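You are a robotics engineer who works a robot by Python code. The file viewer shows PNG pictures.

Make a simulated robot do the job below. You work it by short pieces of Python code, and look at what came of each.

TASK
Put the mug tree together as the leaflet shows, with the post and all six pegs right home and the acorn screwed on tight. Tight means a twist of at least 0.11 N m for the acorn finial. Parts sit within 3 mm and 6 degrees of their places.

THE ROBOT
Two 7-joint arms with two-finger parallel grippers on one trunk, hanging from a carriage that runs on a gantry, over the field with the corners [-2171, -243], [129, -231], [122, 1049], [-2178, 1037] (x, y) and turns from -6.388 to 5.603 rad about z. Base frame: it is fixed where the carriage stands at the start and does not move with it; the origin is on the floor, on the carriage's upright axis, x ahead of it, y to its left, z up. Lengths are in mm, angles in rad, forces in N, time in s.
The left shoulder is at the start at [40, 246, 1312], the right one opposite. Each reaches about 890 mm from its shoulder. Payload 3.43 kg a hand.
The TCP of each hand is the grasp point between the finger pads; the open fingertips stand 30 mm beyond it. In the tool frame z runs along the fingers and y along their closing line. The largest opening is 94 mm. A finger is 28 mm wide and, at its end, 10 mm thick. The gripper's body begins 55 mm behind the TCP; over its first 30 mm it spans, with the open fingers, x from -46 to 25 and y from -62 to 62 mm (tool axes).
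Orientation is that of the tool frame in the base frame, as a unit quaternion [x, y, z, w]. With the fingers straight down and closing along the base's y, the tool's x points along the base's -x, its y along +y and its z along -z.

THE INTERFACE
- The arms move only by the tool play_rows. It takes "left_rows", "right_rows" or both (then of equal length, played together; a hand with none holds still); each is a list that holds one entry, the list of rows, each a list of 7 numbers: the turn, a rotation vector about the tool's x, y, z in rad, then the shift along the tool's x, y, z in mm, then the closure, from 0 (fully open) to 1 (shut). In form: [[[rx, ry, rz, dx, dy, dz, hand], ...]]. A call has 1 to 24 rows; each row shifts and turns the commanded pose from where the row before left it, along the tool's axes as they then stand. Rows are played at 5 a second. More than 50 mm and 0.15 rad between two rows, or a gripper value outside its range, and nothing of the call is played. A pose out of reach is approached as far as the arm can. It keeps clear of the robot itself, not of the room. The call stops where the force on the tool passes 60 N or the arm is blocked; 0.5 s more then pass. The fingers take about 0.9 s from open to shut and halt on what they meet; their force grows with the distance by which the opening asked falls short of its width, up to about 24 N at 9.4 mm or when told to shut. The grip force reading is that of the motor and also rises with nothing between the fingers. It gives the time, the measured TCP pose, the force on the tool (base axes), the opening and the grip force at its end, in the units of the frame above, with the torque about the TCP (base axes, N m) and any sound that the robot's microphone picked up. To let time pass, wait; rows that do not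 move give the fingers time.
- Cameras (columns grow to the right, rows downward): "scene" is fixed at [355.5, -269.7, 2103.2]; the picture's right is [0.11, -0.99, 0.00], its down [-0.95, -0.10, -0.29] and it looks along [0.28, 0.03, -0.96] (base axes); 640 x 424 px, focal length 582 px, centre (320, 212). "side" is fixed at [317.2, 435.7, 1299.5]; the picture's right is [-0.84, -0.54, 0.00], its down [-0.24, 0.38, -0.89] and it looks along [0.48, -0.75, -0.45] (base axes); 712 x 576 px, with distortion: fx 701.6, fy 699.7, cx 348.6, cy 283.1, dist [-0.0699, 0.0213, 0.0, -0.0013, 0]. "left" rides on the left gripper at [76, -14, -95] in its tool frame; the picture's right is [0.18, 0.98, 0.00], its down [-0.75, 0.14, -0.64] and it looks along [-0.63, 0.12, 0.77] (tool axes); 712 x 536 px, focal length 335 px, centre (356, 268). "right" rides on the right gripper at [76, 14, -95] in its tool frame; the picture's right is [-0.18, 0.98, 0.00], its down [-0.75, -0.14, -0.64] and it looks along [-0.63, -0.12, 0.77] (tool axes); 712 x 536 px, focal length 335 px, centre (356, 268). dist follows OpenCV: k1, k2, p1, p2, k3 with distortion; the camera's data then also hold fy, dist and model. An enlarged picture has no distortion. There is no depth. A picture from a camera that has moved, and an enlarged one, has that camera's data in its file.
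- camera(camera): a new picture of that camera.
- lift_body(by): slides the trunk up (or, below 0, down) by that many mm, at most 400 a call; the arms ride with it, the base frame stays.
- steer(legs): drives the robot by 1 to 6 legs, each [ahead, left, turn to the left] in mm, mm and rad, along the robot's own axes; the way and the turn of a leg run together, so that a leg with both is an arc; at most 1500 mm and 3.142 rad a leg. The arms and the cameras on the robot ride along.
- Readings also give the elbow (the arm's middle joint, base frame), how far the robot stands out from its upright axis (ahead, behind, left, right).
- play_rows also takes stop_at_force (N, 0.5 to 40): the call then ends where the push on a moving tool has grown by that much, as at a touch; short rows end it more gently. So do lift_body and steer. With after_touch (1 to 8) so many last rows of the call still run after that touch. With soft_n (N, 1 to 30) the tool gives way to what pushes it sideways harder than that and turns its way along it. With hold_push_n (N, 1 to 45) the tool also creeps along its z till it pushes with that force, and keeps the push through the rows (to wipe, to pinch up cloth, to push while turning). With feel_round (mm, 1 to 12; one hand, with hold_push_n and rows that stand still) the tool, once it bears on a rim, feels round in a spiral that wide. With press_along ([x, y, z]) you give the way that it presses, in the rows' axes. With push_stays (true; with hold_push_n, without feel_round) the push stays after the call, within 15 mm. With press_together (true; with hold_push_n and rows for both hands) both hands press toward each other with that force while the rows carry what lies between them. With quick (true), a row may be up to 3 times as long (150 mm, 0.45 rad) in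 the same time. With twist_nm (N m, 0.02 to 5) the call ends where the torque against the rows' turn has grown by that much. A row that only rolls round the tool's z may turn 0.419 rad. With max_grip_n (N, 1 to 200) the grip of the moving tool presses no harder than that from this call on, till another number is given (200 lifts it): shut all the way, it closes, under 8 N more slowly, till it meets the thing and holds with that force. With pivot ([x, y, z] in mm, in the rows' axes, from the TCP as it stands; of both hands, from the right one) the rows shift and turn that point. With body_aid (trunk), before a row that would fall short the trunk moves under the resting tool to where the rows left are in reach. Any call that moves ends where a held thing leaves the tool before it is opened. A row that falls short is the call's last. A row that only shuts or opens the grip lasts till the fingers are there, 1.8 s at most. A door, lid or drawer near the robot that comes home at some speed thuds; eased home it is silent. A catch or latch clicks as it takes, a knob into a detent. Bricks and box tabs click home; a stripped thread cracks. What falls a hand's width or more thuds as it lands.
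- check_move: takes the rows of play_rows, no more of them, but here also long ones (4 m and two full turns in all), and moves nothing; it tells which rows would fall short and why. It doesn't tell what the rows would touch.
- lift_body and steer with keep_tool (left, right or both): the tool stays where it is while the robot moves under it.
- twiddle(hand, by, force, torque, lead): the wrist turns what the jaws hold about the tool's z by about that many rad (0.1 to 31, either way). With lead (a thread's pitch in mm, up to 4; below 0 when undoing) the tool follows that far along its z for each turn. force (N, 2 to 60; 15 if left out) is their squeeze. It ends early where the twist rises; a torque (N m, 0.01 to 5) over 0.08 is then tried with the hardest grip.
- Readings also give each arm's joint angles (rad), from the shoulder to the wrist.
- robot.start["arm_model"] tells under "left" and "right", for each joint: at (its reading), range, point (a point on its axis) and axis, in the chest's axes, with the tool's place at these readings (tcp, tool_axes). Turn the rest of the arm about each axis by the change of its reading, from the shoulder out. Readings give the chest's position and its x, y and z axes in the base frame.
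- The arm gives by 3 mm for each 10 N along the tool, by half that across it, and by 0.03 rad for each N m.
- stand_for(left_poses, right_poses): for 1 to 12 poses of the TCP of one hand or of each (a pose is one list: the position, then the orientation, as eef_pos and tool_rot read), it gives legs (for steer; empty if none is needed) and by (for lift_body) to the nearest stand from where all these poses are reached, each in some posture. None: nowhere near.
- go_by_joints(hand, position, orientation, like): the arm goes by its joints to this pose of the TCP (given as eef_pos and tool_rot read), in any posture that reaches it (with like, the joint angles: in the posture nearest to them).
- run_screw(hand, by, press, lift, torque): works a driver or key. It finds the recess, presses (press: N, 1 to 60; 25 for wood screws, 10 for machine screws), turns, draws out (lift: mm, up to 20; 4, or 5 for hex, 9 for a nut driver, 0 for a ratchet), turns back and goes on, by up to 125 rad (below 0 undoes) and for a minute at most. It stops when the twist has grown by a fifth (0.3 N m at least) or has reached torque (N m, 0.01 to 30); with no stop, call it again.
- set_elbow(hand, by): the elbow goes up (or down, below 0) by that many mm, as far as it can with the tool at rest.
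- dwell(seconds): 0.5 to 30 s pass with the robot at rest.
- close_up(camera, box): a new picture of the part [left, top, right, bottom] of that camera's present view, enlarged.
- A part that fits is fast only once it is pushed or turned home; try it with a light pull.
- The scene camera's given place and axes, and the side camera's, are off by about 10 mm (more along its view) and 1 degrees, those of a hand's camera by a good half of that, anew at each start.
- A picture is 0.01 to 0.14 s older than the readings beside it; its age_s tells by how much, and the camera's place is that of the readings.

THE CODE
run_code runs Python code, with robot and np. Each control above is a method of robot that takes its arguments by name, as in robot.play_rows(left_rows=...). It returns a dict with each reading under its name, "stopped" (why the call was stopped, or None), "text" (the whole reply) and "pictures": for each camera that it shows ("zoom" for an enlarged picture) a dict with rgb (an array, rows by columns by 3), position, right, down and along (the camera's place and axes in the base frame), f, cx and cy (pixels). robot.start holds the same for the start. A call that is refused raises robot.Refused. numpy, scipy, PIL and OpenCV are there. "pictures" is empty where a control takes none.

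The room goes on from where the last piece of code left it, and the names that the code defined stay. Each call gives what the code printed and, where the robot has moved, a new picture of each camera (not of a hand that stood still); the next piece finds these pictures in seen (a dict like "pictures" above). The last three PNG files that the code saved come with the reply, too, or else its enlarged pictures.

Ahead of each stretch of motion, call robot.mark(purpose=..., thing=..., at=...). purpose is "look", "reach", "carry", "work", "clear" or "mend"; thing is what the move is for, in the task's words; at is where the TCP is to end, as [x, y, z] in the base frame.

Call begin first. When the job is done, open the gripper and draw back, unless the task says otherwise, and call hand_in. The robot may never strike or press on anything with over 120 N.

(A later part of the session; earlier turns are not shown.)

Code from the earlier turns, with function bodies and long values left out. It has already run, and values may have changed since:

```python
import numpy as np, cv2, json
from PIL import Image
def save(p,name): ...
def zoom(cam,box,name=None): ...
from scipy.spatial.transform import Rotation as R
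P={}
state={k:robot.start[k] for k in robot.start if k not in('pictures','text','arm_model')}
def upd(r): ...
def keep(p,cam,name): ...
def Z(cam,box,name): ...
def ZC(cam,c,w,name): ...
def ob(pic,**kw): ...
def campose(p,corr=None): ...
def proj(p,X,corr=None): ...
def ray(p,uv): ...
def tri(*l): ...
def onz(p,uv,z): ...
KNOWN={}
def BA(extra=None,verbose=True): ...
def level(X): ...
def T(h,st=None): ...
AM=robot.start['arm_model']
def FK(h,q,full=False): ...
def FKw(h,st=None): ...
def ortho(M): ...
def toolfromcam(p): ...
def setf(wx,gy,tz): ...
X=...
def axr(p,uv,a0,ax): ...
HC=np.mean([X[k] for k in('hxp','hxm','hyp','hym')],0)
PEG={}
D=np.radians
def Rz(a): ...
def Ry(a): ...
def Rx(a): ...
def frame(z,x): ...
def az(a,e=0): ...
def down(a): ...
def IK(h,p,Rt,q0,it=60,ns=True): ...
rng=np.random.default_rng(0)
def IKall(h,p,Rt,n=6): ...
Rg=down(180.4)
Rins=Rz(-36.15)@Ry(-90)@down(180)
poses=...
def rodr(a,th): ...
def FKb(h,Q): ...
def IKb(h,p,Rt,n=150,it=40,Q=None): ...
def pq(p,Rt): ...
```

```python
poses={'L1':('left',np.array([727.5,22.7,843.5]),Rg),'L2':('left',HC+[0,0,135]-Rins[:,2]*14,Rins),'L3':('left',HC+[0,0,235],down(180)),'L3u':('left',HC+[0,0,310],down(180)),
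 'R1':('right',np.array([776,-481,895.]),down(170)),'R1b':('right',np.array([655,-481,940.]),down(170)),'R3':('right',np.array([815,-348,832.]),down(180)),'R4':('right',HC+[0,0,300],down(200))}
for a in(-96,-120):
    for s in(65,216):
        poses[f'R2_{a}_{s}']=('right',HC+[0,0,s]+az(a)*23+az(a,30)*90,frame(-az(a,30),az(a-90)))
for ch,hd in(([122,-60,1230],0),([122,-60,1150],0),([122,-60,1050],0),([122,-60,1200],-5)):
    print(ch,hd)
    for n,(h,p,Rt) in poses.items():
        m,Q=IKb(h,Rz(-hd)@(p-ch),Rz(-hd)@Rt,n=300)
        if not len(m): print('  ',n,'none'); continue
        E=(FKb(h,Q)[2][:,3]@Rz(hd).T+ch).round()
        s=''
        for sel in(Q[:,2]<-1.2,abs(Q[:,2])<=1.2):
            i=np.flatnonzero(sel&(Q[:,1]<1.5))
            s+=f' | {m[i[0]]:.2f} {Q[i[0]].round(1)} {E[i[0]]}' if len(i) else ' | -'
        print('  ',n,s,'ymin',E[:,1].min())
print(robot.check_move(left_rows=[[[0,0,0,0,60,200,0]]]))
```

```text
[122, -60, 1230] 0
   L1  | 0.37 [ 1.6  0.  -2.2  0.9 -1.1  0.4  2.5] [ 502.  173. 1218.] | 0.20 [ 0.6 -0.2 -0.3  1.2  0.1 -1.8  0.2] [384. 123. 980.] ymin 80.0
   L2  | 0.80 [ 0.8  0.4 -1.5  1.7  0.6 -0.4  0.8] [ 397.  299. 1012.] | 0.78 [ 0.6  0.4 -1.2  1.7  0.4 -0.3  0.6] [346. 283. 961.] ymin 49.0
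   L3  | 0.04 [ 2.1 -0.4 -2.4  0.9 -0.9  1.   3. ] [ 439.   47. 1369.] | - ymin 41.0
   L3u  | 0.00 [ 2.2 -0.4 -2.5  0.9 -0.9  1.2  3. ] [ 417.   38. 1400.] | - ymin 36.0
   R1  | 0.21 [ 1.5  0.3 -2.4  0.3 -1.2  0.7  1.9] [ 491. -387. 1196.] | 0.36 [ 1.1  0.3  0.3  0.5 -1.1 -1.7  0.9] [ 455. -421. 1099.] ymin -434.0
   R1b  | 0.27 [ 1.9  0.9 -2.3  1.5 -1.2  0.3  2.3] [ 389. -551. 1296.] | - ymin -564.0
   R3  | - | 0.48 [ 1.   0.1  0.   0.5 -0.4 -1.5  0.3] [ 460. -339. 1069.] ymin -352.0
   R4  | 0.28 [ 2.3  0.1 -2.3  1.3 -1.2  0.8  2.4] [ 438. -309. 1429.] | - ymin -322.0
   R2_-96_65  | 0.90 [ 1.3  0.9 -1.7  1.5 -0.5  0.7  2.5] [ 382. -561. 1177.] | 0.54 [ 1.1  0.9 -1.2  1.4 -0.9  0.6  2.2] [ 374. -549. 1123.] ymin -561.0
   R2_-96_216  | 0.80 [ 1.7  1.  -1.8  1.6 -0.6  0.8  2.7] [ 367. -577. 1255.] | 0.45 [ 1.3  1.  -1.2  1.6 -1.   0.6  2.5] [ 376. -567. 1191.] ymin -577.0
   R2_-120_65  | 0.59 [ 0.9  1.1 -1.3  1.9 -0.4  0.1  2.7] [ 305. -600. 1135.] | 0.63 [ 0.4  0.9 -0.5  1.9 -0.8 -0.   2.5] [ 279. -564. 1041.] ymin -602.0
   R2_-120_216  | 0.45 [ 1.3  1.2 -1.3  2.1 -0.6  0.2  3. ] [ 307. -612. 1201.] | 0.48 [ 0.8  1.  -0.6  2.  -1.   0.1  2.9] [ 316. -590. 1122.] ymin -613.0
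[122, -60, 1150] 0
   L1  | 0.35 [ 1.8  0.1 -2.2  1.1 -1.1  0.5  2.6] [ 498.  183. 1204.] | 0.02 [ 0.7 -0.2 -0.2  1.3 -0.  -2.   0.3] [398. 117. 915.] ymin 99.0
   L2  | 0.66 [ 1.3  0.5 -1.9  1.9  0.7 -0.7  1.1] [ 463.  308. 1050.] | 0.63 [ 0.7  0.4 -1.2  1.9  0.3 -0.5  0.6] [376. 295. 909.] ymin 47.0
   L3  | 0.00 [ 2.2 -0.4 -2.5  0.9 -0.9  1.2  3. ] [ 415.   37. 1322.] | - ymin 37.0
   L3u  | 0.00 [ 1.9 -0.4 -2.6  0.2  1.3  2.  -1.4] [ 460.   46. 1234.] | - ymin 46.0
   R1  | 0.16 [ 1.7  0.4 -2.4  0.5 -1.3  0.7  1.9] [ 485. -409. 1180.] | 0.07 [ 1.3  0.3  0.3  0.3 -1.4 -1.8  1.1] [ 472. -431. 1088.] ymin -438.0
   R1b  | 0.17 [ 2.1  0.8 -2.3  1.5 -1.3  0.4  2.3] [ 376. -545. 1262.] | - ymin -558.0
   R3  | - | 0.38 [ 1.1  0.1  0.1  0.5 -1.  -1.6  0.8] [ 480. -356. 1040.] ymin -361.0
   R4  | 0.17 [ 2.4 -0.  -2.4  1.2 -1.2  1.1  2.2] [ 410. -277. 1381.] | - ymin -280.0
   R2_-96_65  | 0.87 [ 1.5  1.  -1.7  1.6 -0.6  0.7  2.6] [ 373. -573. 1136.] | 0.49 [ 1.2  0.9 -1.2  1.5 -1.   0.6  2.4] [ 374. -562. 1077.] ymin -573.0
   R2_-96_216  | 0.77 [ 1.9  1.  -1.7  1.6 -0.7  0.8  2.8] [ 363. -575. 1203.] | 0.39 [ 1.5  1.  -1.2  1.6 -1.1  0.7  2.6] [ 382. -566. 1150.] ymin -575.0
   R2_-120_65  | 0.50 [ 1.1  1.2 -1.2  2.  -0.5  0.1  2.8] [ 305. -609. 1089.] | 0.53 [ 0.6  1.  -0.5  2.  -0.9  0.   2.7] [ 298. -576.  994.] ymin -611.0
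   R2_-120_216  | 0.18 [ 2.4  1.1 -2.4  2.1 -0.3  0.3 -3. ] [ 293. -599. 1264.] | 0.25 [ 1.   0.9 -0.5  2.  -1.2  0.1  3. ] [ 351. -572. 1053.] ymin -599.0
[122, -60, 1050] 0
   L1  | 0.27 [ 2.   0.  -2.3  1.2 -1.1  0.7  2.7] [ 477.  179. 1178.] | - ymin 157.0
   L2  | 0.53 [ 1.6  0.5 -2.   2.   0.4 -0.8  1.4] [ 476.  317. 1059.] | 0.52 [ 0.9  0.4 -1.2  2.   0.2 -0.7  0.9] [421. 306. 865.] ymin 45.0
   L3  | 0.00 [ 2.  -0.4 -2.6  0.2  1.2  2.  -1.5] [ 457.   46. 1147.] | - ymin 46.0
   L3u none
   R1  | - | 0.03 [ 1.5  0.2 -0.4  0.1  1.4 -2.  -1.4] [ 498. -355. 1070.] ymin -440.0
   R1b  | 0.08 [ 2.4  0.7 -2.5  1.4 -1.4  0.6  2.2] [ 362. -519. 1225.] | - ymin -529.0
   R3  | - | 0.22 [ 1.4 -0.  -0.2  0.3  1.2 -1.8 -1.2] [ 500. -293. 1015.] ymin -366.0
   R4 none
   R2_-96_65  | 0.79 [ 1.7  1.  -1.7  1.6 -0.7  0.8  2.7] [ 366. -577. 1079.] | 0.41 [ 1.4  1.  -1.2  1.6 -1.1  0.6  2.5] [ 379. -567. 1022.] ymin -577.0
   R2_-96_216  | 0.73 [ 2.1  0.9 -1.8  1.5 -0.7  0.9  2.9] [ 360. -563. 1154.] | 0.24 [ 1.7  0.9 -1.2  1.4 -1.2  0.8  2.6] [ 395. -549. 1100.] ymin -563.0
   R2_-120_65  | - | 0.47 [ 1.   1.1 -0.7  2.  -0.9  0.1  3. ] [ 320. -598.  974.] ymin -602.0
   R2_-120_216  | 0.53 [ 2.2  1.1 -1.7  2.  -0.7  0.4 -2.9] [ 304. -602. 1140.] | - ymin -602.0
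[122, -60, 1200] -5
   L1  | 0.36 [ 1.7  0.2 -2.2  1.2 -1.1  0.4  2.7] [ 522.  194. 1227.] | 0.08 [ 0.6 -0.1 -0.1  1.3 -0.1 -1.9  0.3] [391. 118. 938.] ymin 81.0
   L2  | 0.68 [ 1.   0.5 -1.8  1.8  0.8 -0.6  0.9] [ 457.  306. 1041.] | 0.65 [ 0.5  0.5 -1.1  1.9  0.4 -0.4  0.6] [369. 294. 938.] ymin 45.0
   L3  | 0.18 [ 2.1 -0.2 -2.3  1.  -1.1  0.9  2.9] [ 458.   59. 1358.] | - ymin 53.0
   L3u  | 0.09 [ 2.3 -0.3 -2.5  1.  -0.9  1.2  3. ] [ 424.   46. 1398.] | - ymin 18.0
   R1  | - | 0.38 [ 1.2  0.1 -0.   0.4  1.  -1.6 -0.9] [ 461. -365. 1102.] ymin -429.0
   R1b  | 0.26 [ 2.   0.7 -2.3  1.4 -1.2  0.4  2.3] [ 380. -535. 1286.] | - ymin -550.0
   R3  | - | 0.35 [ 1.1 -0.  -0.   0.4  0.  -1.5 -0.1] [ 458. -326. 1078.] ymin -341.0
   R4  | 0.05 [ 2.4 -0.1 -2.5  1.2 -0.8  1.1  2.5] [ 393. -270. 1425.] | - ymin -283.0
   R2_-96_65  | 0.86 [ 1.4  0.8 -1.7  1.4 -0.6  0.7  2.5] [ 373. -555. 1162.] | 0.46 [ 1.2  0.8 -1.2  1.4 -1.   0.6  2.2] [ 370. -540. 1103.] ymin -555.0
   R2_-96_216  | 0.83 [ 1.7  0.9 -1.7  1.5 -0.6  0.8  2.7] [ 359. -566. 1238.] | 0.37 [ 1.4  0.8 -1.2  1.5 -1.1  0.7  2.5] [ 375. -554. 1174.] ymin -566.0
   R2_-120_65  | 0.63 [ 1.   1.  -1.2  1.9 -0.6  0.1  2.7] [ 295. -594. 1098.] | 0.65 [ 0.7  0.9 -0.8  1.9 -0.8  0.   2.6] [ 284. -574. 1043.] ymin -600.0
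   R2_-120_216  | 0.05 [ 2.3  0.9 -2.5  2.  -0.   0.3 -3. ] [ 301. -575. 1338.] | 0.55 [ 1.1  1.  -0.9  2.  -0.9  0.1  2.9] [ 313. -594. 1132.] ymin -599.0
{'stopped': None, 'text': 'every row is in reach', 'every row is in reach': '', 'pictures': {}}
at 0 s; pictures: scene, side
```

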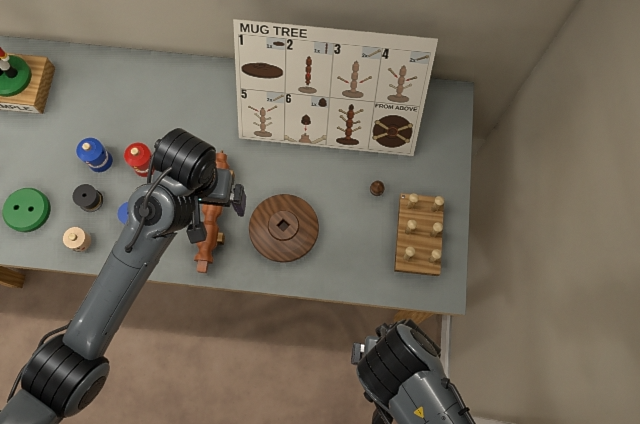

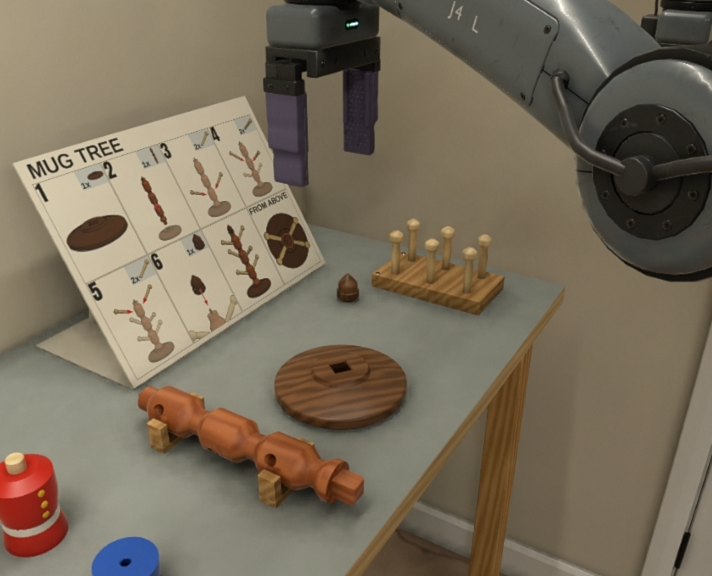

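```python
ZC('side',(600,450),340,'si_door'); ZC('right',(130,60),280,'ri_door')
def pegR(a,t,e=30):  # tool frame for a peg pointing out along azimuth a, elevation e; tool leans by t toward the camera side
    return frame(-az(a,e),az(a-90))@Ry(-t)
print(pegR(-90,20,90))
for t in(15,):
  poses={'L1':('left',np.array([727.5,22.7,843.5]),Rg),'L2':('left',HC+[0,0,135]-Rins[:,2]*14,Rins),'L3':('left',HC+[0,0,240],down(120)),'L3u':('left',HC+[0,0,310],down(120)),
   'R1':('right',np.array([772,-481,895.]),pegR(-96,t,90)),'R1u':('right',np.array([772,-481,935.]),pegR(-96,t,90)),'R1b':('right',np.array([655,-481,940.]),pegR(-96,t,90)),'R3':('right',np.array([815,-348,832.]),down(180)),'R4':('right',HC+[0,0,300],down(200))}
  for a in(-85,-96):
    for s in(65,216):
        poses[f'R2_{a}_{s}']=('right',HC+[0,0,s]+az(a)*23+az(a,30)*100,pegR(a,t))
  for ch,hd in(([124,-50,1250],-7),([124,-30,1230],-10),([124,0,1230],-14)):
    print(ch,hd,t)
    for n,(h,p,Rt) in poses.items():
        m,Q=IKb(h,Rz(-hd)@(p-ch),Rz(-hd)@Rt,n=300)
        if not len(m): print('  ',n,'none'); continue
        E=(FKb(h,Q)[2][:,3]@Rz(hd).T+ch).round()
        s=''
        for sel in(Q[:,2]<-1.2,abs(Q[:,2])<=1.2):
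            i=np.flatnonzero(sel&(Q[:,1]<1.5))
            s+=f' | {m[i[0]]:.2f} {Q[i[0]].round(1)} {E[i[0]]}' if len(i) else ' | -'
        print('  ',n,s,'ymin',E[:,1].min())
```

```text
[[-0.94  -0.     0.342]
 [-0.     1.     0.   ]
 [-0.342  0.    -0.94 ]]
[124, -50, 1250] -7 15
   L1  | 0.40 [ 1.6  0.2 -2.1  1.1 -1.1  0.2  2.6] [ 533.  198. 1234.] | 0.19 [ 0.5 -0.1 -0.2  1.3  0.  -1.8  0.3] [386. 130. 976.] ymin 106.0
   L2  | 0.76 [ 0.7  0.5 -1.4  1.7  0.7 -0.4  0.7] [ 408.  301. 1010.] | 0.75 [ 0.5  0.5 -1.2  1.8  0.5 -0.3  0.6] [370. 293. 978.] ymin 55.0
   L3  | 0.22 [ 2.1 -0.2 -2.3  1.1 -1.   0.8  1.9] [ 479.   71. 1392.] | - ymin 58.0
   L3u  | 0.19 [ 2.2 -0.2 -2.3  1.  -1.1  1.   1.9] [ 459.   62. 1420.] | - ymin 56.0
   R1  | 0.48 [ 1.6  0.5 -2.1  0.8 -0.9  0.2  2. ] [ 427. -471. 1239.] | 0.56 [ 0.8  0.2  0.2  0.9 -0.9 -1.4  0.6] [ 390. -407. 1054.] ymin -473.0
   R1u  | 0.46 [ 1.7  0.5 -2.1  0.9 -1.   0.2  2. ] [ 423. -478. 1263.] | 0.46 [ 0.9  0.2  0.2  0.9 -1.  -1.5  0.7] [ 402. -404. 1068.] ymin -481.0
   R1b  | 0.44 [ 1.8  0.9 -2.1  1.6 -1.  -0.   2.2] [ 334. -572. 1287.] | 0.14 [ 0.5  0.1  0.2  1.7  0.1 -1.9 -0.3] [ 307. -350.  962.] ymin -580.0
   R3 none
   R4  | 0.26 [ 2.2 -0.1 -2.2  1.1 -1.2  0.8  2.2] [ 427. -289. 1421.] | - ymin -296.0
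   R2_-85_65  | 0.89 [ 1.3  0.7 -1.6  1.3 -0.6  0.7  2.3] [ 367. -535. 1175.] | 0.53 [ 1.1  0.7 -1.2  1.2 -0.9  0.6  2. ] [ 364. -520. 1131.] ymin -536.0
   R2_-85_216  | 0.85 [ 1.6  0.8 -1.7  1.5 -0.6  0.7  2.6] [ 355. -557. 1262.] | 0.40 [ 1.3  0.8 -1.1  1.4 -1.1  0.6  2.3] [ 366. -541. 1192.] ymin -557.0
   R2_-96_65  | 0.97 [ 1.2  0.9 -1.5  1.5 -0.5  0.4  2.4] [ 325. -566. 1159.] | 0.77 [ 1.   0.8 -1.2  1.5 -0.7  0.4  2.3] [ 317. -557. 1123.] ymin -567.0
   R2_-96_216  | 0.81 [ 1.5  1.  -1.5  1.7 -0.6  0.4  2.6] [ 319. -584. 1228.] | 0.66 [ 1.3  0.9 -1.2  1.7 -0.8  0.4  2.6] [ 322. -577. 1193.] ymin -585.0
[124, -30, 1230] -10 15
   L1  | 0.40 [ 1.6  0.3 -2.2  1.2 -1.1  0.3  2.7] [ 546.  211. 1234.] | 0.13 [ 0.5 -0.1 -0.1  1.3 -0.2 -1.9  0.5] [393. 134. 954.] ymin 94.0
   L2  | 0.72 [ 0.8  0.5 -1.5  1.8  0.7 -0.5  0.7] [ 441.  309. 1007.] | 0.70 [ 0.5  0.5 -1.2  1.8  0.6 -0.4  0.5] [389. 300. 959.] ymin 71.0
   L3  | 0.24 [ 2.1 -0.2 -2.3  1.1 -1.1  0.8  1.9] [ 485.   78. 1378.] | - ymin 77.0
   L3u  | 0.19 [ 2.2 -0.2 -2.4  1.  -1.1  1.   1.9] [ 457.   67. 1414.] | - ymin 57.0
   R1  | 0.47 [ 1.6  0.4 -2.1  0.7 -1.   0.3  1.9] [ 423. -436. 1217.] | 0.59 [ 0.9  0.2  0.1  0.8 -0.8 -1.4  0.6] [ 390. -400. 1062.] ymin -436.0
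   R1u  | 0.42 [ 1.7  0.4 -2.1  0.7 -1.   0.3  1.9] [ 419. -443. 1243.] | 0.49 [ 1.   0.2  0.2  0.8 -1.  -1.5  0.6] [ 399. -398. 1075.] ymin -443.0
   R1b  | 0.44 [ 1.8  0.8 -2.1  1.5 -1.   0.1  2.2] [ 323. -549. 1280.] | 0.12 [ 0.5  0.1  0.2  1.6  0.1 -1.9 -0.4] [ 313. -343.  957.] ymin -558.0
   R3 none
   R4  | 0.20 [ 2.2 -0.1 -2.2  1.  -1.3  0.9  2.1] [ 414. -265. 1402.] | - ymin -267.0
   R2_-85_65  | 0.89 [ 1.4  0.7 -1.7  1.2 -0.6  0.8  2.3] [ 359. -515. 1172.] | 0.44 [ 1.2  0.6 -1.2  1.1 -1.   0.6  2. ] [ 360. -497. 1123.] ymin -516.0
   R2_-85_216  | 0.80 [ 1.7  0.8 -1.8  1.4 -0.5  0.8  2.6] [ 344. -534. 1258.] | 0.36 [ 1.4  0.7 -1.2  1.3 -1.1  0.6  2.2] [ 360. -518. 1192.] ymin -534.0
   R2_-96_65  | 0.98 [ 1.3  0.8 -1.6  1.5 -0.5  0.5  2.4] [ 315. -549. 1157.] | 0.64 [ 1.   0.8 -1.1  1.5 -0.8  0.4  2.2] [ 307. -533. 1100.] ymin -550.0
   R2_-96_216  | 0.87 [ 1.6  0.9 -1.6  1.6 -0.6  0.5  2.7] [ 307. -564. 1238.] | 0.58 [ 1.3  0.9 -1.2  1.6 -0.9  0.4  2.5] [ 314. -555. 1181.] ymin -564.0
[124, 0, 1230] -14 15
   L1  | 0.30 [ 1.6  0.3 -2.   1.2 -1.2  0.2  2.7] [ 562.  232. 1216.] | 0.12 [ 0.5 -0.1 -0.1  1.4  0.  -1.9  0.4] [401. 156. 950.] ymin 109.0
   L2  | 0.72 [ 0.6  0.5 -1.3  1.8  0.7 -0.5  0.6] [438. 311. 980.] | 0.72 [ 0.5  0.4 -1.2  1.8  0.6 -0.4  0.5] [411. 306. 958.] ymin 96.0
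   L3  | 0.26 [ 2.1 -0.1 -2.2  1.  -1.2  0.8  1.9] [ 499.   87. 1369.] | - ymin 79.0
   L3u  | 0.20 [ 2.2 -0.2 -2.4  1.  -1.2  1.   1.9] [ 470.   76. 1406.] | - ymin 66.0
   R1  | 0.18 [ 1.5  0.1 -2.4  0.3 -0.9  0.7  2. ] [ 424. -354. 1185.] | 0.55 [ 1.   0.1  0.1  0.6 -0.5 -1.4  0.2] [ 384. -372. 1082.] ymin -393.0
   R1u  | 0.27 [ 1.6  0.2 -2.3  0.3 -1.   0.6  1.9] [ 425. -359. 1211.] | 0.57 [ 1.1  0.2  0.1  0.6 -0.7 -1.4  0.4] [ 389. -380. 1102.] ymin -398.0
   R1b  | 0.45 [ 1.8  0.7 -2.1  1.3 -1.   0.1  2.1] [ 313. -512. 1276.] | 0.17 [ 0.6  0.   0.2  1.5 -0.  -1.8 -0.3] [ 314. -322.  973.] ymin -521.0
   R3 none
   R4  | 0.22 [ 2.2 -0.2 -2.3  1.  -1.2  1.   2.1] [ 398. -235. 1400.] | - ymin -235.0
   R2_-85_65  | 0.85 [ 1.4  0.6 -1.7  1.1 -0.6  0.9  2.2] [ 352. -474. 1175.] | 0.27 [ 1.2  0.5 -1.2  0.9 -1.2  0.6  1.8] [ 363. -445. 1132.] ymin -477.0
   R2_-85_216  | 0.83 [ 1.7  0.7 -1.7  1.3 -0.6  0.9  2.5] [ 335. -496. 1256.] | 0.21 [ 1.4  0.6 -1.2  1.1 -1.3  0.7  2. ] [ 358. -472. 1199.] ymin -497.0
   R2_-96_65  | 0.93 [ 1.3  0.8 -1.6  1.4 -0.5  0.6  2.4] [ 304. -514. 1158.] | 0.56 [ 1.1  0.7 -1.1  1.3 -0.9  0.4  2.1] [ 300. -496. 1104.] ymin -516.0
   R2_-96_216  | 0.88 [ 1.6  0.8 -1.6  1.5 -0.6  0.6  2.6] [ 293. -531. 1240.] | 0.51 [ 1.3  0.8 -1.2  1.5 -1.   0.5  2.4] [ 303. -520. 1182.] ymin -531.0
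at 0 s; pictures: si_door.png, ri_door.png
```

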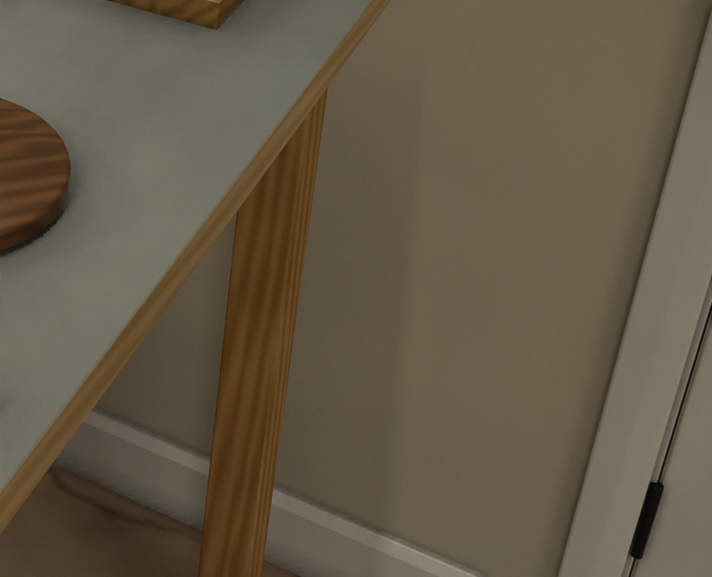

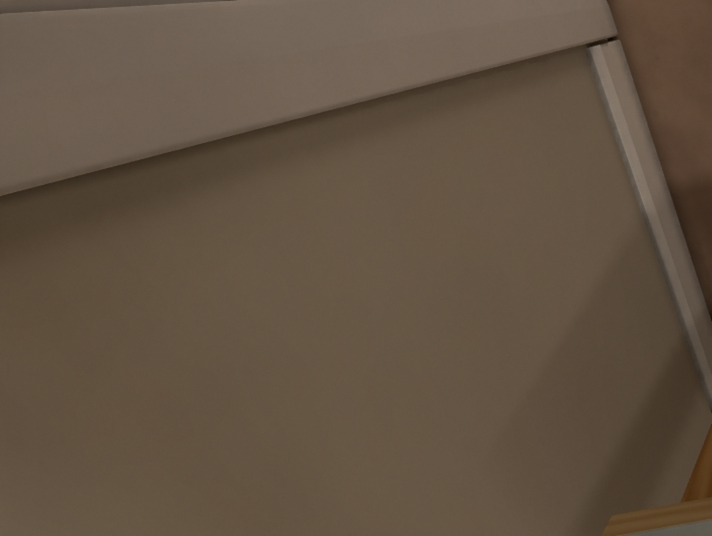

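```python
LOG=[]
def show(r,h=None):
    upd(r); LOG.append({k:v for k,v in r.items() if k!='pictures'})
    skip=('chest axes','stands out','trunk travel') 
    for l in r['text'].split('\n'):
        if h and l.startswith({'left':'right_','right':'left_'}[h]): continue
        if not l.startswith(skip): print(l)
    return r
def snap(tag,cams=('scene','side','left','right')):
    for c in cams: keep(robot.camera(camera=c)['pictures'][c],c,c+tag)
robot.mark(purpose='reach',thing='post',at=[727,23,845])
r=show(robot.steer(legs=[[123,14,-0.227]]))
if not r['stopped']:
    r=show(robot.lift_body(by=-80))
snap('1')
```

```text
time_s: 1.5
left_eef_pos: [739.1, -186.1, 1148.0]
left_tool_rot: [0.113, 0.994, -0.001, 0.001]
left_ft_force: [0.4, -0.3, -0.1]
left_moment: [0.02, -0.04, -0.03]
left_grip_width: 94.0
left_finger_force: 0.0
left_joint angles: [1.145, -0.41, -0.197, 0.827, 0.04, -2.009, 0.415]
left_elbow: [471.7, 26.0, 1211.1]
right_eef_pos: [444.1, -454.8, 1131.3]
right_tool_rot: [0.113, 0.994, 0.0, 0.0]
right_ft_force: [0.0, -1.0, 0.4]
right_moment: [0.01, 0.0, -0.02]
right_grip_width: 94.1
right_finger_force: 0.0
right_joint angles: [-0.552, 2.178, 0.522, 2.066, -1.215, 0.387, 2.456]
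right_elbow: [174.8, -538.7, 1475.4]
robot x, y, heading: [123.6, 1.7, -0.223]
chest position: [124.8, -0.3, 1311.7]
time_s: 3.1
left_eef_pos: [739.3, -186.4, 1066.9]
left_tool_rot: [0.114, 0.993, -0.001, 0.001]
left_ft_force: [-0.8, 0.2, -0.7]
left_moment: [-0.01, -0.02, -0.01]
left_grip_width: 94.0
left_finger_force: 0.1
left_joint angles: [1.145, -0.41, -0.194, 0.827, 0.031, -2.009, 0.424]
left_elbow: [471.5, 28.1, 1132.6]
right_eef_pos: [444.8, -455.0, 1053.8]
right_tool_rot: [0.113, 0.994, 0.0, 0.0]
right_ft_force: [0.7, 0.1, -0.5]
right_moment: [-0.01, 0.02, -0.02]
right_grip_width: 94.1
right_finger_force: 0.1
right_joint angles: [-0.55, 2.18, 0.522, 2.068, -1.213, 0.389, 2.457]
right_elbow: [179.0, -543.1, 1395.4]
robot x, y, heading: [125.5, 0.1, -0.232]
chest position: [126.2, -0.4, 1231.6]
at 3 s; pictures: scene, right, left, side
```

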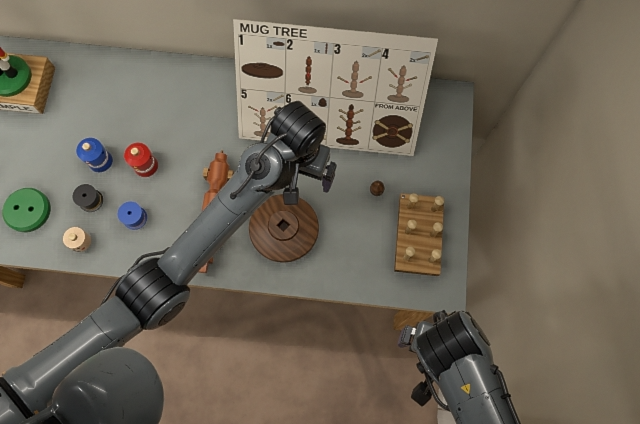

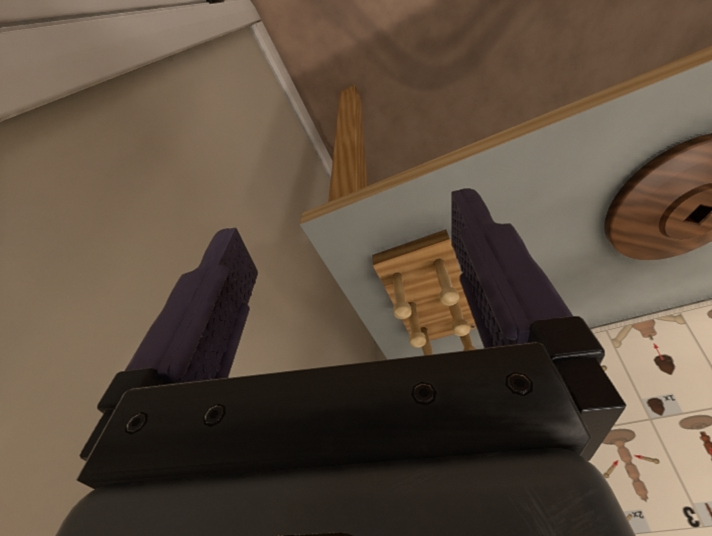

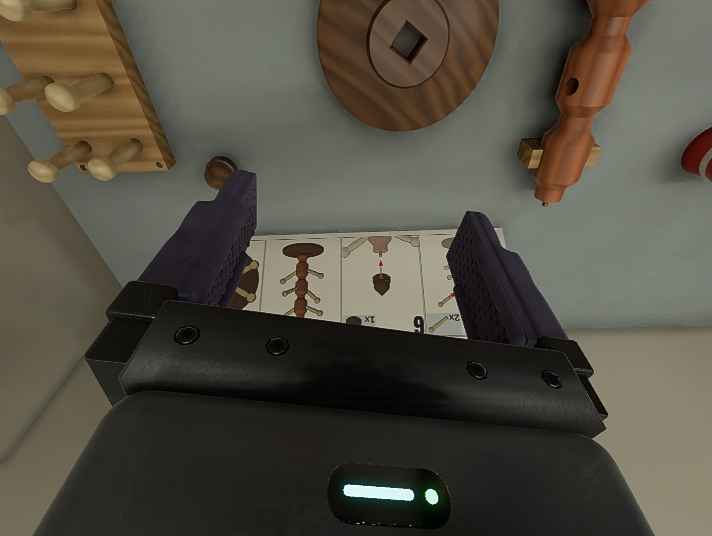

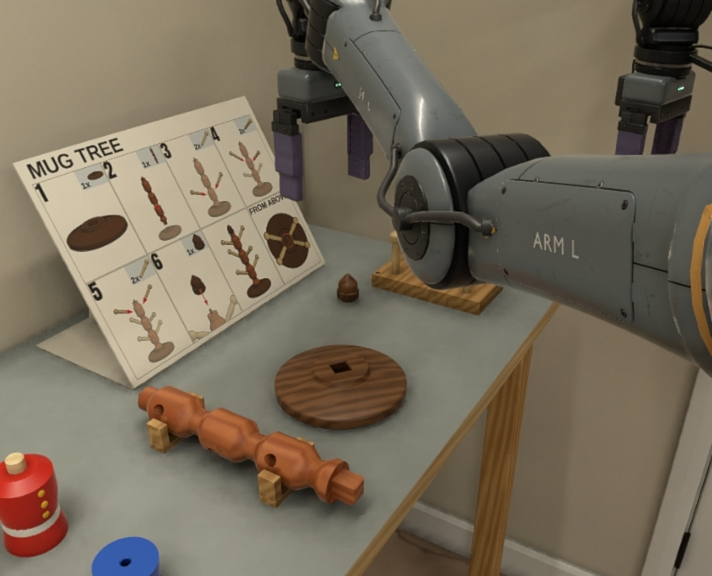

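```python
def over(name,pts=None,lines=None,gain=1.0,out=None):
    p=P[name]; im=np.clip((np.asarray(p['rgb'])/255.)**(1/gain)*255,0,255).astype(np.uint8).copy(); H,W=im.shape[:2]
    for k,v in (pts or {}).items():
        u=proj(p,v)
        if 0<=u[0]<W and 0<=u[1]<H:
            cv2.circle(im,tuple(int(round(a)) for a in u),1,(0,255,0),-1); print(name,k,u.round(1))
    for L in (lines or []):
        u=proj(p,np.array(L)); cv2.polylines(im,[np.round(u*16).astype(np.int32)],False,(0,255,255),1,cv2.LINE_AA,4)
    Image.fromarray(im).save((out or name)+'.png')
XS={k:v for k,v in X.items() if k not in KNOWN}
ZC('left',(408,45),120,'l1_base'); ZC('left',(545,185),160,'l1_cr'); ZC('left',(110,135),180,'l1_rack')
for n in('l1_base','l1_cr','l1_rack'): over(n,XS,gain=1.3)
```

```text
l1_base hxm [354.8 121.8]
l1_base hxp [376.7 389.8]
l1_base hym [251.2 286. ]
l1_base hyp [481.7 233.1]
l1_cr c2l_a [612.3 101.5]
l1_cr c2l_b [577.9 184.4]
l1_cr c2l_c [567.9 103.4]
l1_cr c2l_d [534.3 186.9]
l1_cr c2r_a [308.2 115.1]
l1_cr c2r_b [285.9 196.6]
l1_cr c2r_e [255.4  63.4]
l1_cr lfl [169.6 461. ]
l1_cr lfli [142.3 483. ]
l1_rack riv [555.7 388.4]
l1_rack rk_pp [590.5 409.7]
l1_rack rk_ppb [621.8 378.4]
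at 3 s; pictures: l1_base.png, l1_cr.png, l1_rack.png
```

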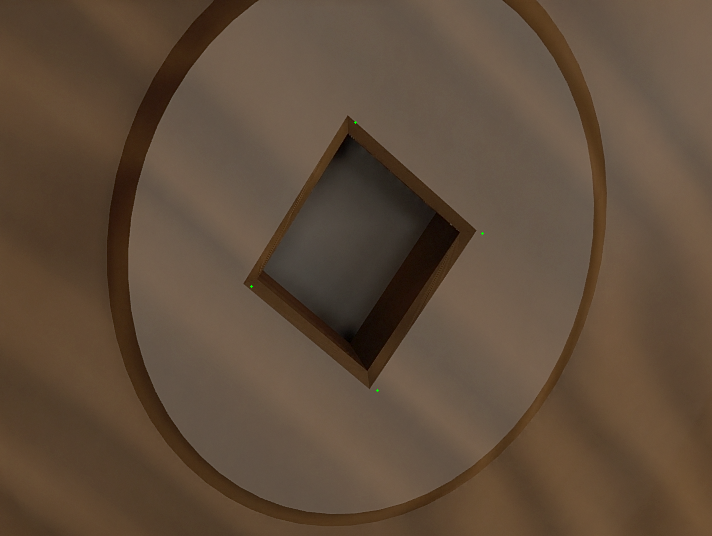

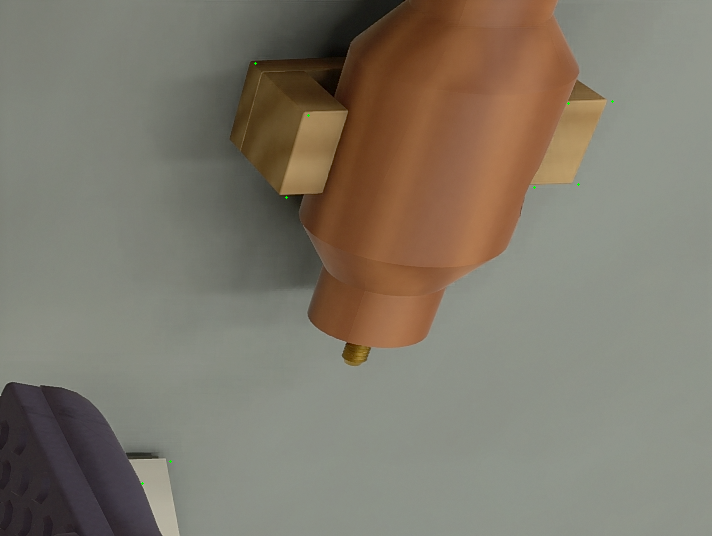

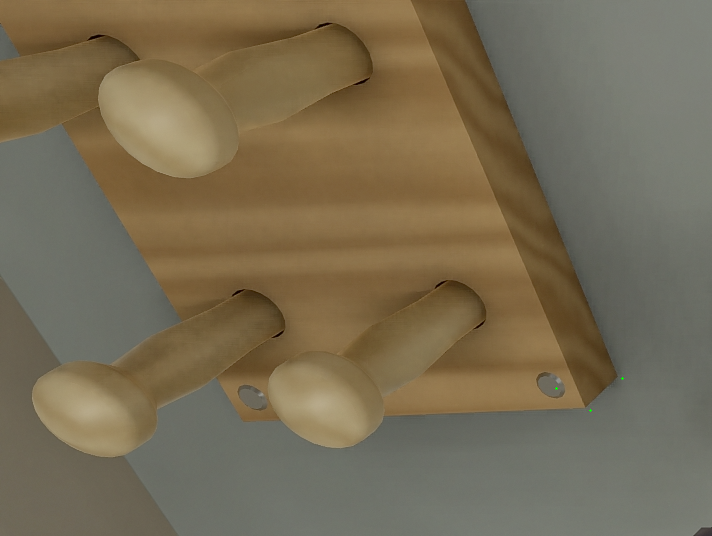

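```python
ZC('right',(660,210),110,'r1_base'); ZC('right',(420,285),170,'r1_rack'); ZC('side',(322,160),140,'s1_f')
for n in('r1_base','r1_rack'): over(n,{**XS,**PEG},gain=1.3)
p,Rt=toolfromcam('left1'); print(p,state['left_eef_pos'],FKw('left')[0]); print(toolfromcam('right1')[0],state['right_eef_pos'],FKw('right')[0])
over('s1_f',{f'{x}{y}':p+Rt@[x,y,30] for x in(14,-14) for y in(47.7,-47.7)},gain=1.3)
```

```text
r1_base hxm [639.5 228.5]
r1_base hxp [635.  368.9]
r1_base hym [523.3 345. ]
r1_rack riv [576.5 441.4]
r1_rack rk_mm [158.3 185.2]
r1_rack rk_mp [481.4  75.6]
r1_rack rk_mpb [463.3  34.8]
r1_rack rk_pp [601.1 447.3]
r1_rack rk_ppb [584.6 402.3]
r1_rack cp [525.2 447.7]
r1_rack cm [343.3 497.2]
r1_rack mp [476.8 315.8]
r1_rack mm [280.2 374.8]
[ 740.03  -187.035 1067.434] [739.3, -186.4, 1066.9] [ 740.352 -185.968 1067.369]
[ 445.243 -454.24  1052.479] [444.8, -455.0, 1053.8] [ 444.899 -454.59  1051.383]
s1_f 1447.7 [266.3 492.7]
s1_f 14-47.7 [573.3 391.9]
s1_f -1447.7 [182.6 461.6]
s1_f -14-47.7 [489.1 365. ]
at 3 s; pictures: r1_base.png, r1_rack.png, s1_f.png
```

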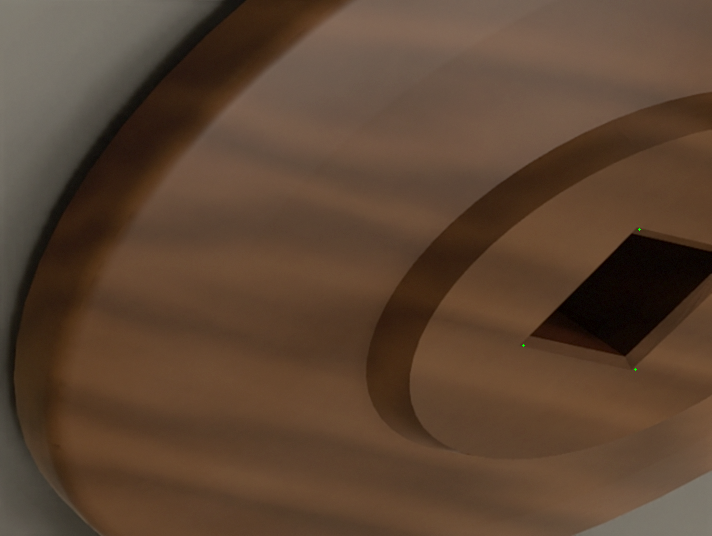

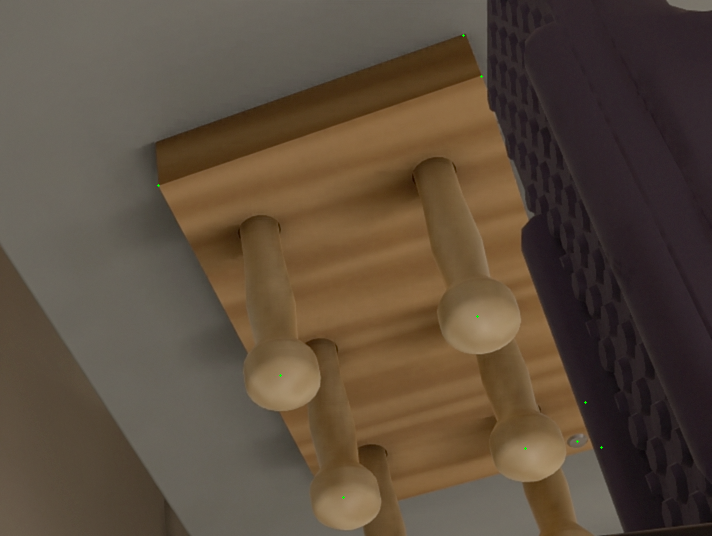

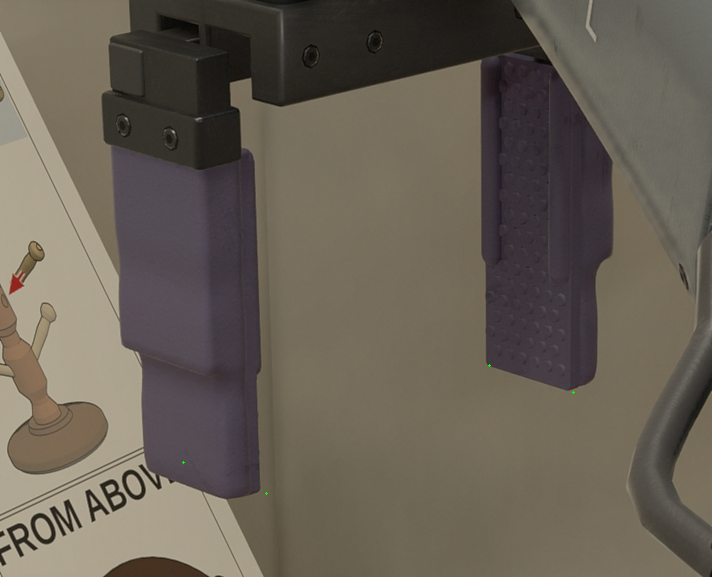

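```python
ob('l1_base',hxm=(348,116),hxp=(370,388),hym=(243,283),hyp=(476,230))
ob('l1_cr',c2l_a=(606,98),c2l_b=(573,183),c2r_a=(303,112),c2r_b=(280,194),c2r_e=(251,60),lfl=(166,458))
ob('l1_rack',riv=(551,385),rk_pp=(586,407),rk_ppb=(617,377))
ob('r1_base',hxm=(637,228),hxp=(634,368),hym=(523,345))
ob('r1_rack',riv=(577,441),rk_mm=(158,185),rk_mp=(481,76),rk_mpb=(464,35))
ob('s1_f',L1mm=(486,364),L1pm=(572,390),L1pp=(260,492))
setf(14,48,30)
p,Rt=toolfromcam('left1')
for n in('mm','pm','pp'): KNOWN['L1'+n]=p+Rt@[14*(1 if n[0]=='p' else -1),48*(1 if n[1]=='p' else -1),30]
X=BA(level); XS={k:v for k,v in X.items() if k not in KNOWN}
HC=np.mean([X[k] for k in('hxp','hxm','hyp','hym')],0); d1=X['hxp']-X['hxm']; d2=X['hyp']-X['hym']
HA=(np.degrees(np.arctan2(d1[1],d1[0]))+np.degrees(np.arctan2(d2[1],d2[0]))-90)/2-45; print('HC',HC,HA,'table',X['c2r_e'][2])
stud=tri(('sc_top',(303,153)),('le_top',(277,508)),('si_top',(76,146)),('l1_cr',(354,361)))
c1=(X['c1l_a']+X['c1r_b'])/2; c2=(X['c2l_a']+X['c2r_b'])/2; print(stud,c1,c2,(X['tr']+X['tl'])/2)
from scipy.interpolate import PchipInterpolator
from scipy.ndimage import gaussian_filter1d
CMD={}; GRIP={'left':0.0,'right':0.0}
def est(h):
    p=keep(robot.camera(camera=h)['pictures'][h],h,'_t'); a,Ra=toolfromcam(p); b,Rb=T(h)
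    return (a+b)/2, ortho(Ra+Rb)
def plan(start,wps,v=40,w=0.135,g0=0,blend=25,n=None,ease=True):
    """wps: list of (pos,R[,grip]); returns sampled poses along a path with rounded corners"""
    ps=[np.array(start[0],float)]+[np.array(a[0],float) for a in wps]; Rs=[start[1]]+[a[1] for a in wps]; gs=[g0]
    for a in wps: gs.append(a[2] if len(a)>2 else gs[-1])
    dp=[];dq=[];dg=[]
    for i in range(len(wps)):
        rv=R.from_matrix(Rs[i].T@Rs[i+1]).as_rotvec(); k=max(2,int(max(np.linalg.norm(ps[i+1]-ps[i])/v,np.linalg.norm(rv)/w)*60))
        u=np.arange(k)/k; dp.append(ps[i]+u[:,None]*(ps[i+1]-ps[i])); dq.append(Rs[i]@R.from_rotvec(u[:,None]*rv).as_matrix()); dg.append(gs[i]+u*(gs[i+1]-gs[i]))
    A=np.c_[np.vstack(dp+[ps[-1][None]]),np.vstack(dq+[Rs[-1][None]]).reshape(-1,9),np.r_[np.concatenate(dg),gs[-1]]]
    if blend and len(wps)>1:
        s=blend/v*60/2; m=min(len(A)-1,int(4*s)+1); B=np.vstack([2*A[0]-A[m:0:-1],A,2*A[-1]-A[-2:-m-2:-1]]); A=gaussian_filter1d(B,s,axis=0,mode='nearest')[m:-m]
    L=(len(A)-1)/60; n=n or max(1,int(np.ceil(L+(1.4 if ease else 0))))
    sp=np.ones(n)
    if ease and n>=3: sp[0]=.5; sp[-1]=.35; sp[-2]=min(sp[-2],.75)
    u=np.cumsum(sp)/sp.sum()*(len(A)-1); S=np.array([np.interp(u,np.arange(len(A)),A[:,j]) for j in range(13)]).T
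    out=[(s[:3],ortho(s[3:12].reshape(3,3)),float(np.clip(s[12],0,1))) for s in S]; out[-1]=(ps[-1],Rs[-1],gs[-1]); return out
def torows(start,path):
    p,Rm=start[:2]; rows=[]
    for q,Rq,g in path:
        rows.append([float(a) for a in np.r_[R.from_matrix(Rm.T@Rq).as_rotvec(),Rm.T@(q-p),g]]); p,Rm=q,Rq
    return rows
def check(**paths):
    kw={}
    for h,pa in paths.items():
        k=int(np.ceil(len(pa)/24)); pa=pa[::-1][::k][::-1]; kw[h+'_rows']=[torows(CMD[h],pa)]
    return robot.check_move(**kw)['text']
def play(paths,quiet=False,**kw):
    n=len(next(iter(paths.values()))); rows={h:torows(CMD[h],pa) for h,pa in paths.items()}
    k=int(np.ceil(n/24)); cut=[round(n*i/k) for i in range(k+1)]
    for a,b in zip(cut,cut[1:]):
        r=upd(robot.play_rows(**{h+'_rows':[v[a:b]] for h,v in rows.items()},**kw))
        for h in paths: CMD[h]=paths[h][b-1][:2]; GRIP[h]=paths[h][b-1][2]
        if r['stopped']: break
    if not quiet or r['stopped']: show(r,next(iter(paths)) if len(paths)==1 else None)
    if r['stopped'] or 'hold_push_n' in kw or 'soft_n' in kw:
        for h in paths: CMD[h]=est(h)
    return r
def go(h,wps,pk={},**kw):
    pa=plan(CMD[h],wps,g0=GRIP[h],**pk); c=check(**{h:pa})
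    if 'every row is in reach' not in c: print('CHECK',c); raise RuntimeError('reach')
    return play({h:pa},**kw)
def grip(h,g,n=1,**kw): return play({h:[CMD[h]+(g,)]*n},**kw)
def err(h):
    p,Rm=est(h); print(h,'pos',p,'vs cmd',p-CMD[h][0],np.degrees(R.from_matrix(Rm@CMD[h][1].T).as_rotvec()))
for h in('left','right'): CMD[h]=est(h)
Rg=down(180.3); G=np.array([727.5,22.7,843.5]); Rins=Rz(HA)@Ry(-90)@down(180); I=HC+[0,0,135]-Rins[:,2]*14
pa=plan(CMD['left'],[(G+[0,-10,110],Rg),(G,Rg)]); print(len(pa),check(left=pa))
pb=plan((G,Rg),[(G+[0,0,50],Rg),(I+[0,0,70],Rins),(I,Rins)]); print(len(pb),check(left=pa+pb))
```

```text
scene [ 0.015 -0.085 -0.402] [-4.88  -2.061  4.714] sd [0.172 0.199 0.064] [4.645 3.977 1.245]
side [-0.085  0.295  0.087] [ -2.653   2.937 -11.018] sd [0.047 0.044 0.071] [0.572 0.608 0.895]
left [ 0.008 -0.484 -0.289] [ -0.454   2.586 -13.738] sd [0.076 0.063 0.047] [0.246 0.299 0.34 ]
right [0.063 0.376 0.225] [ 3.62  -5.869 -9.569] sd [0.044 0.053 0.049] [0.295 0.268 0.403]
cost 41.7580760490136 125 pt sd [0.642 0.592 0.66 ]
  off ri_f1 Rmm [2.34  3.195]
HC [ 694.418 -143.939  832.114] -36.25509687095527 table 798.569272144212
[859.468  22.491 828.499] [650.86   22.341 831.621] [801.411  22.96  831.436] [591.467  20.997 839.229]
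10 left hand would fall short: row 1, 2, 3, 4, 5, 6 (row 1: joint 2, 6 at its end (1 is at the shoulder); short by 16.0 mm and 0.017 rad; another posture of the arm reaches the last pose; with body_aid the robot looks for a place from which the rows are in reach)
17 left hand would fall short: row 1, 2, 3, 4, 5, 6, 7 (row 1: joint 2, 6 at its end (1 is at the shoulder); short by 16.0 mm and 0.017 rad; another posture of the arm reaches the last pose; with body_aid the robot looks for a place from which the rows are in reach)
at 3 s; pictures: scene, side
```

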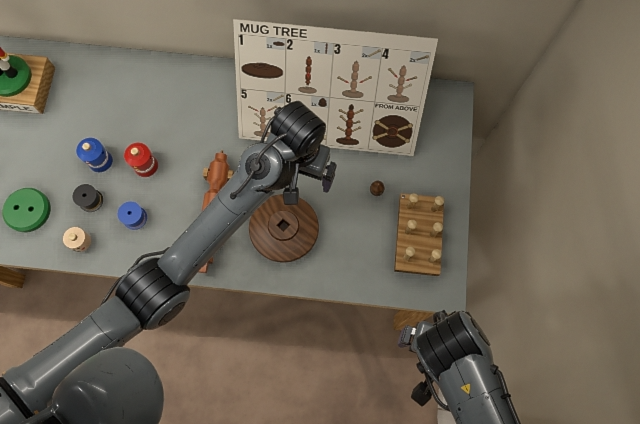

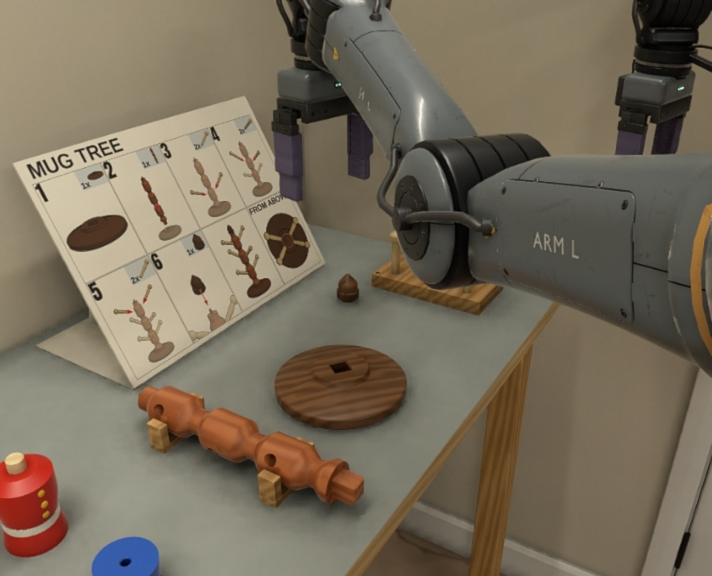

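```python
G=np.array([726.7,22.3,843.0])
for t1,t2 in((8,2),(14,5),(20,8)):
    wp=[(np.array([738,-100,1010.]),Ry(-t1)@down(173)),(G+[0,-3,85],Ry(-t2)@Rg),(G,Rg)]
    pa=plan(CMD['left'],wp,blend=35); print(len(pa),check(left=pa))
    pb=plan((G,Rg),[(G+[0,0,40],Rg),(I+[0,0,70],Rins),(I,Rins)]); print(len(pb),check(left=pa+pb))
```

```text
10 left hand would fall short: row 1, 2, 3, 4, 5, 6 (row 1: the arm would meet the robot's body; short by 15.0 mm and 0.017 rad; another posture of the arm reaches the last pose; with body_aid the robot looks for a place from which the rows are in reach)
17 left hand would fall short: row 1, 2, 3, 4, 5, 6 (row 1: the arm would meet the robot's body; short by 15.0 mm and 0.017 rad; another posture of the arm reaches the last pose; with body_aid the robot looks for a place from which the rows are in reach)
10 left hand would fall short: row 1, 2, 4, 5, 6 (row 1: the arm would meet the robot's body; short by 14.0 mm and 0.035 rad; another posture of the arm reaches the last pose; with body_aid the robot looks for a place from which the rows are in reach)
17 left hand would fall short: row 1, 2 (row 1: the arm would meet the robot's body; short by 14.0 mm and 0.035 rad; another posture of the arm reaches the last pose; with body_aid the robot looks for a place from which the rows are in reach)
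10 every row is in reach
17 every row is in reach
at 3 s; pictures: scene, side
```

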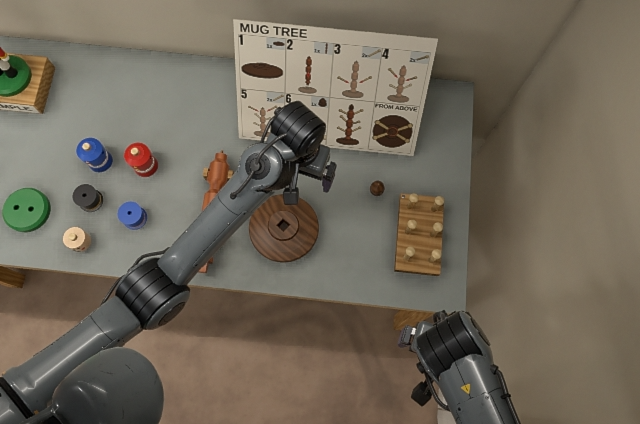

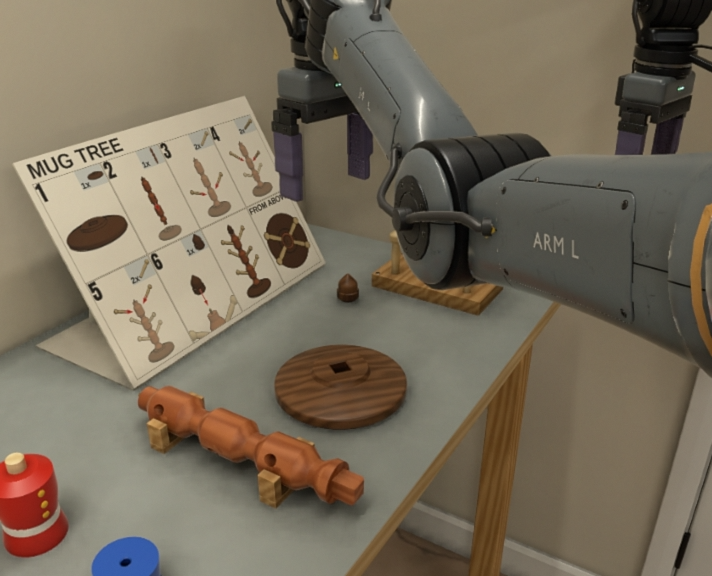

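```python
robot.mark(purpose='reach',thing='post',at=G.tolist())
r=go('left',[(np.array([738,-100,1010.]),Ry(-21)@down(173),0.1),(G+[0,-3,90],Ry(-8)@Rg,0.22),(G+[0,0,45],Ry(-2)@Rg)],dict(blend=35))
err('left'); snap('2')
def lathe(o,Rm,prof,n=48):
    t=np.linspace(0,2*np.pi,n+1); return [o+np.c_[r*np.cos(t),r*np.sin(t),np.full(n+1,s)]@Rm.T for s,r in prof]
POST=[(0,21),(8.5,21),(39,23),(80,23),(114,23),(157,23),(187,23),(233,23),(257,14),(268,3)]
sh=np.array([591.5,21.7,829.0]); Rp=frame([1,.004,0],[0,0,-1])
over('left2',XS,lathe(sh,Rp,POST))
```

```text
time_s: 3.7
left_eef_pos: [739.2, -181.2, 1063.2]
left_tool_rot: [0.109, 0.994, 0.002, 0.013]
left_ft_force: [0.7, 1.1, -0.3]
left_moment: [-0.04, 0.02, 0.02]
left_grip_width: 94.0
left_finger_force: 0.0
left_joint angles: [1.108, -0.394, -0.223, 0.885, 0.028, -2.011, 0.433]
left_elbow: [473.6, 29.8, 1119.4]
left hand out of reach, approached as far as the arm can: row 1 (row 1: the arm would meet the robot's body; short by 12.0 mm and 0.035 rad)
left joints allow a turn about the tool's z of: [0.0, -2.793]
robot x, y, heading: [125.5, 0.1, -0.232]
chest position: [126.2, -0.4, 1231.6]
left pos [ 739.768 -181.441 1062.947] vs cmd [  13.068 -203.741  174.947] [  0.493   0.489 -12.88 ]
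left2 actip [203.8 180.6]
left2 c2l_a [598.2 143.7]
left2 c2l_b [590.1 162.6]
left2 c2l_c [588.4 144. ]
left2 c2l_d [580.6 162.9]
left2 c2r_a [529.3 146.4]
left2 c2r_b [524. 165.]
left2 c2r_e [517.8 133.9]
left2 hxm [400.9  11.4]
left2 hxp [404.9  58.6]
left2 hym [383.1  40.2]
left2 hyp [423.   31.3]
left2 lfl [497.5 224.2]
left2 lfli [491.4 229.2]
left2 lfr [178.7 233.3]
left2 lfri [184.3 237.5]
left2 riv [148.9 159. ]
left2 rk_pp [158.  164.7]
left2 rk_ppb [166.2 156.6]
at 4 s; pictures: scene, left, side, left2.png
```

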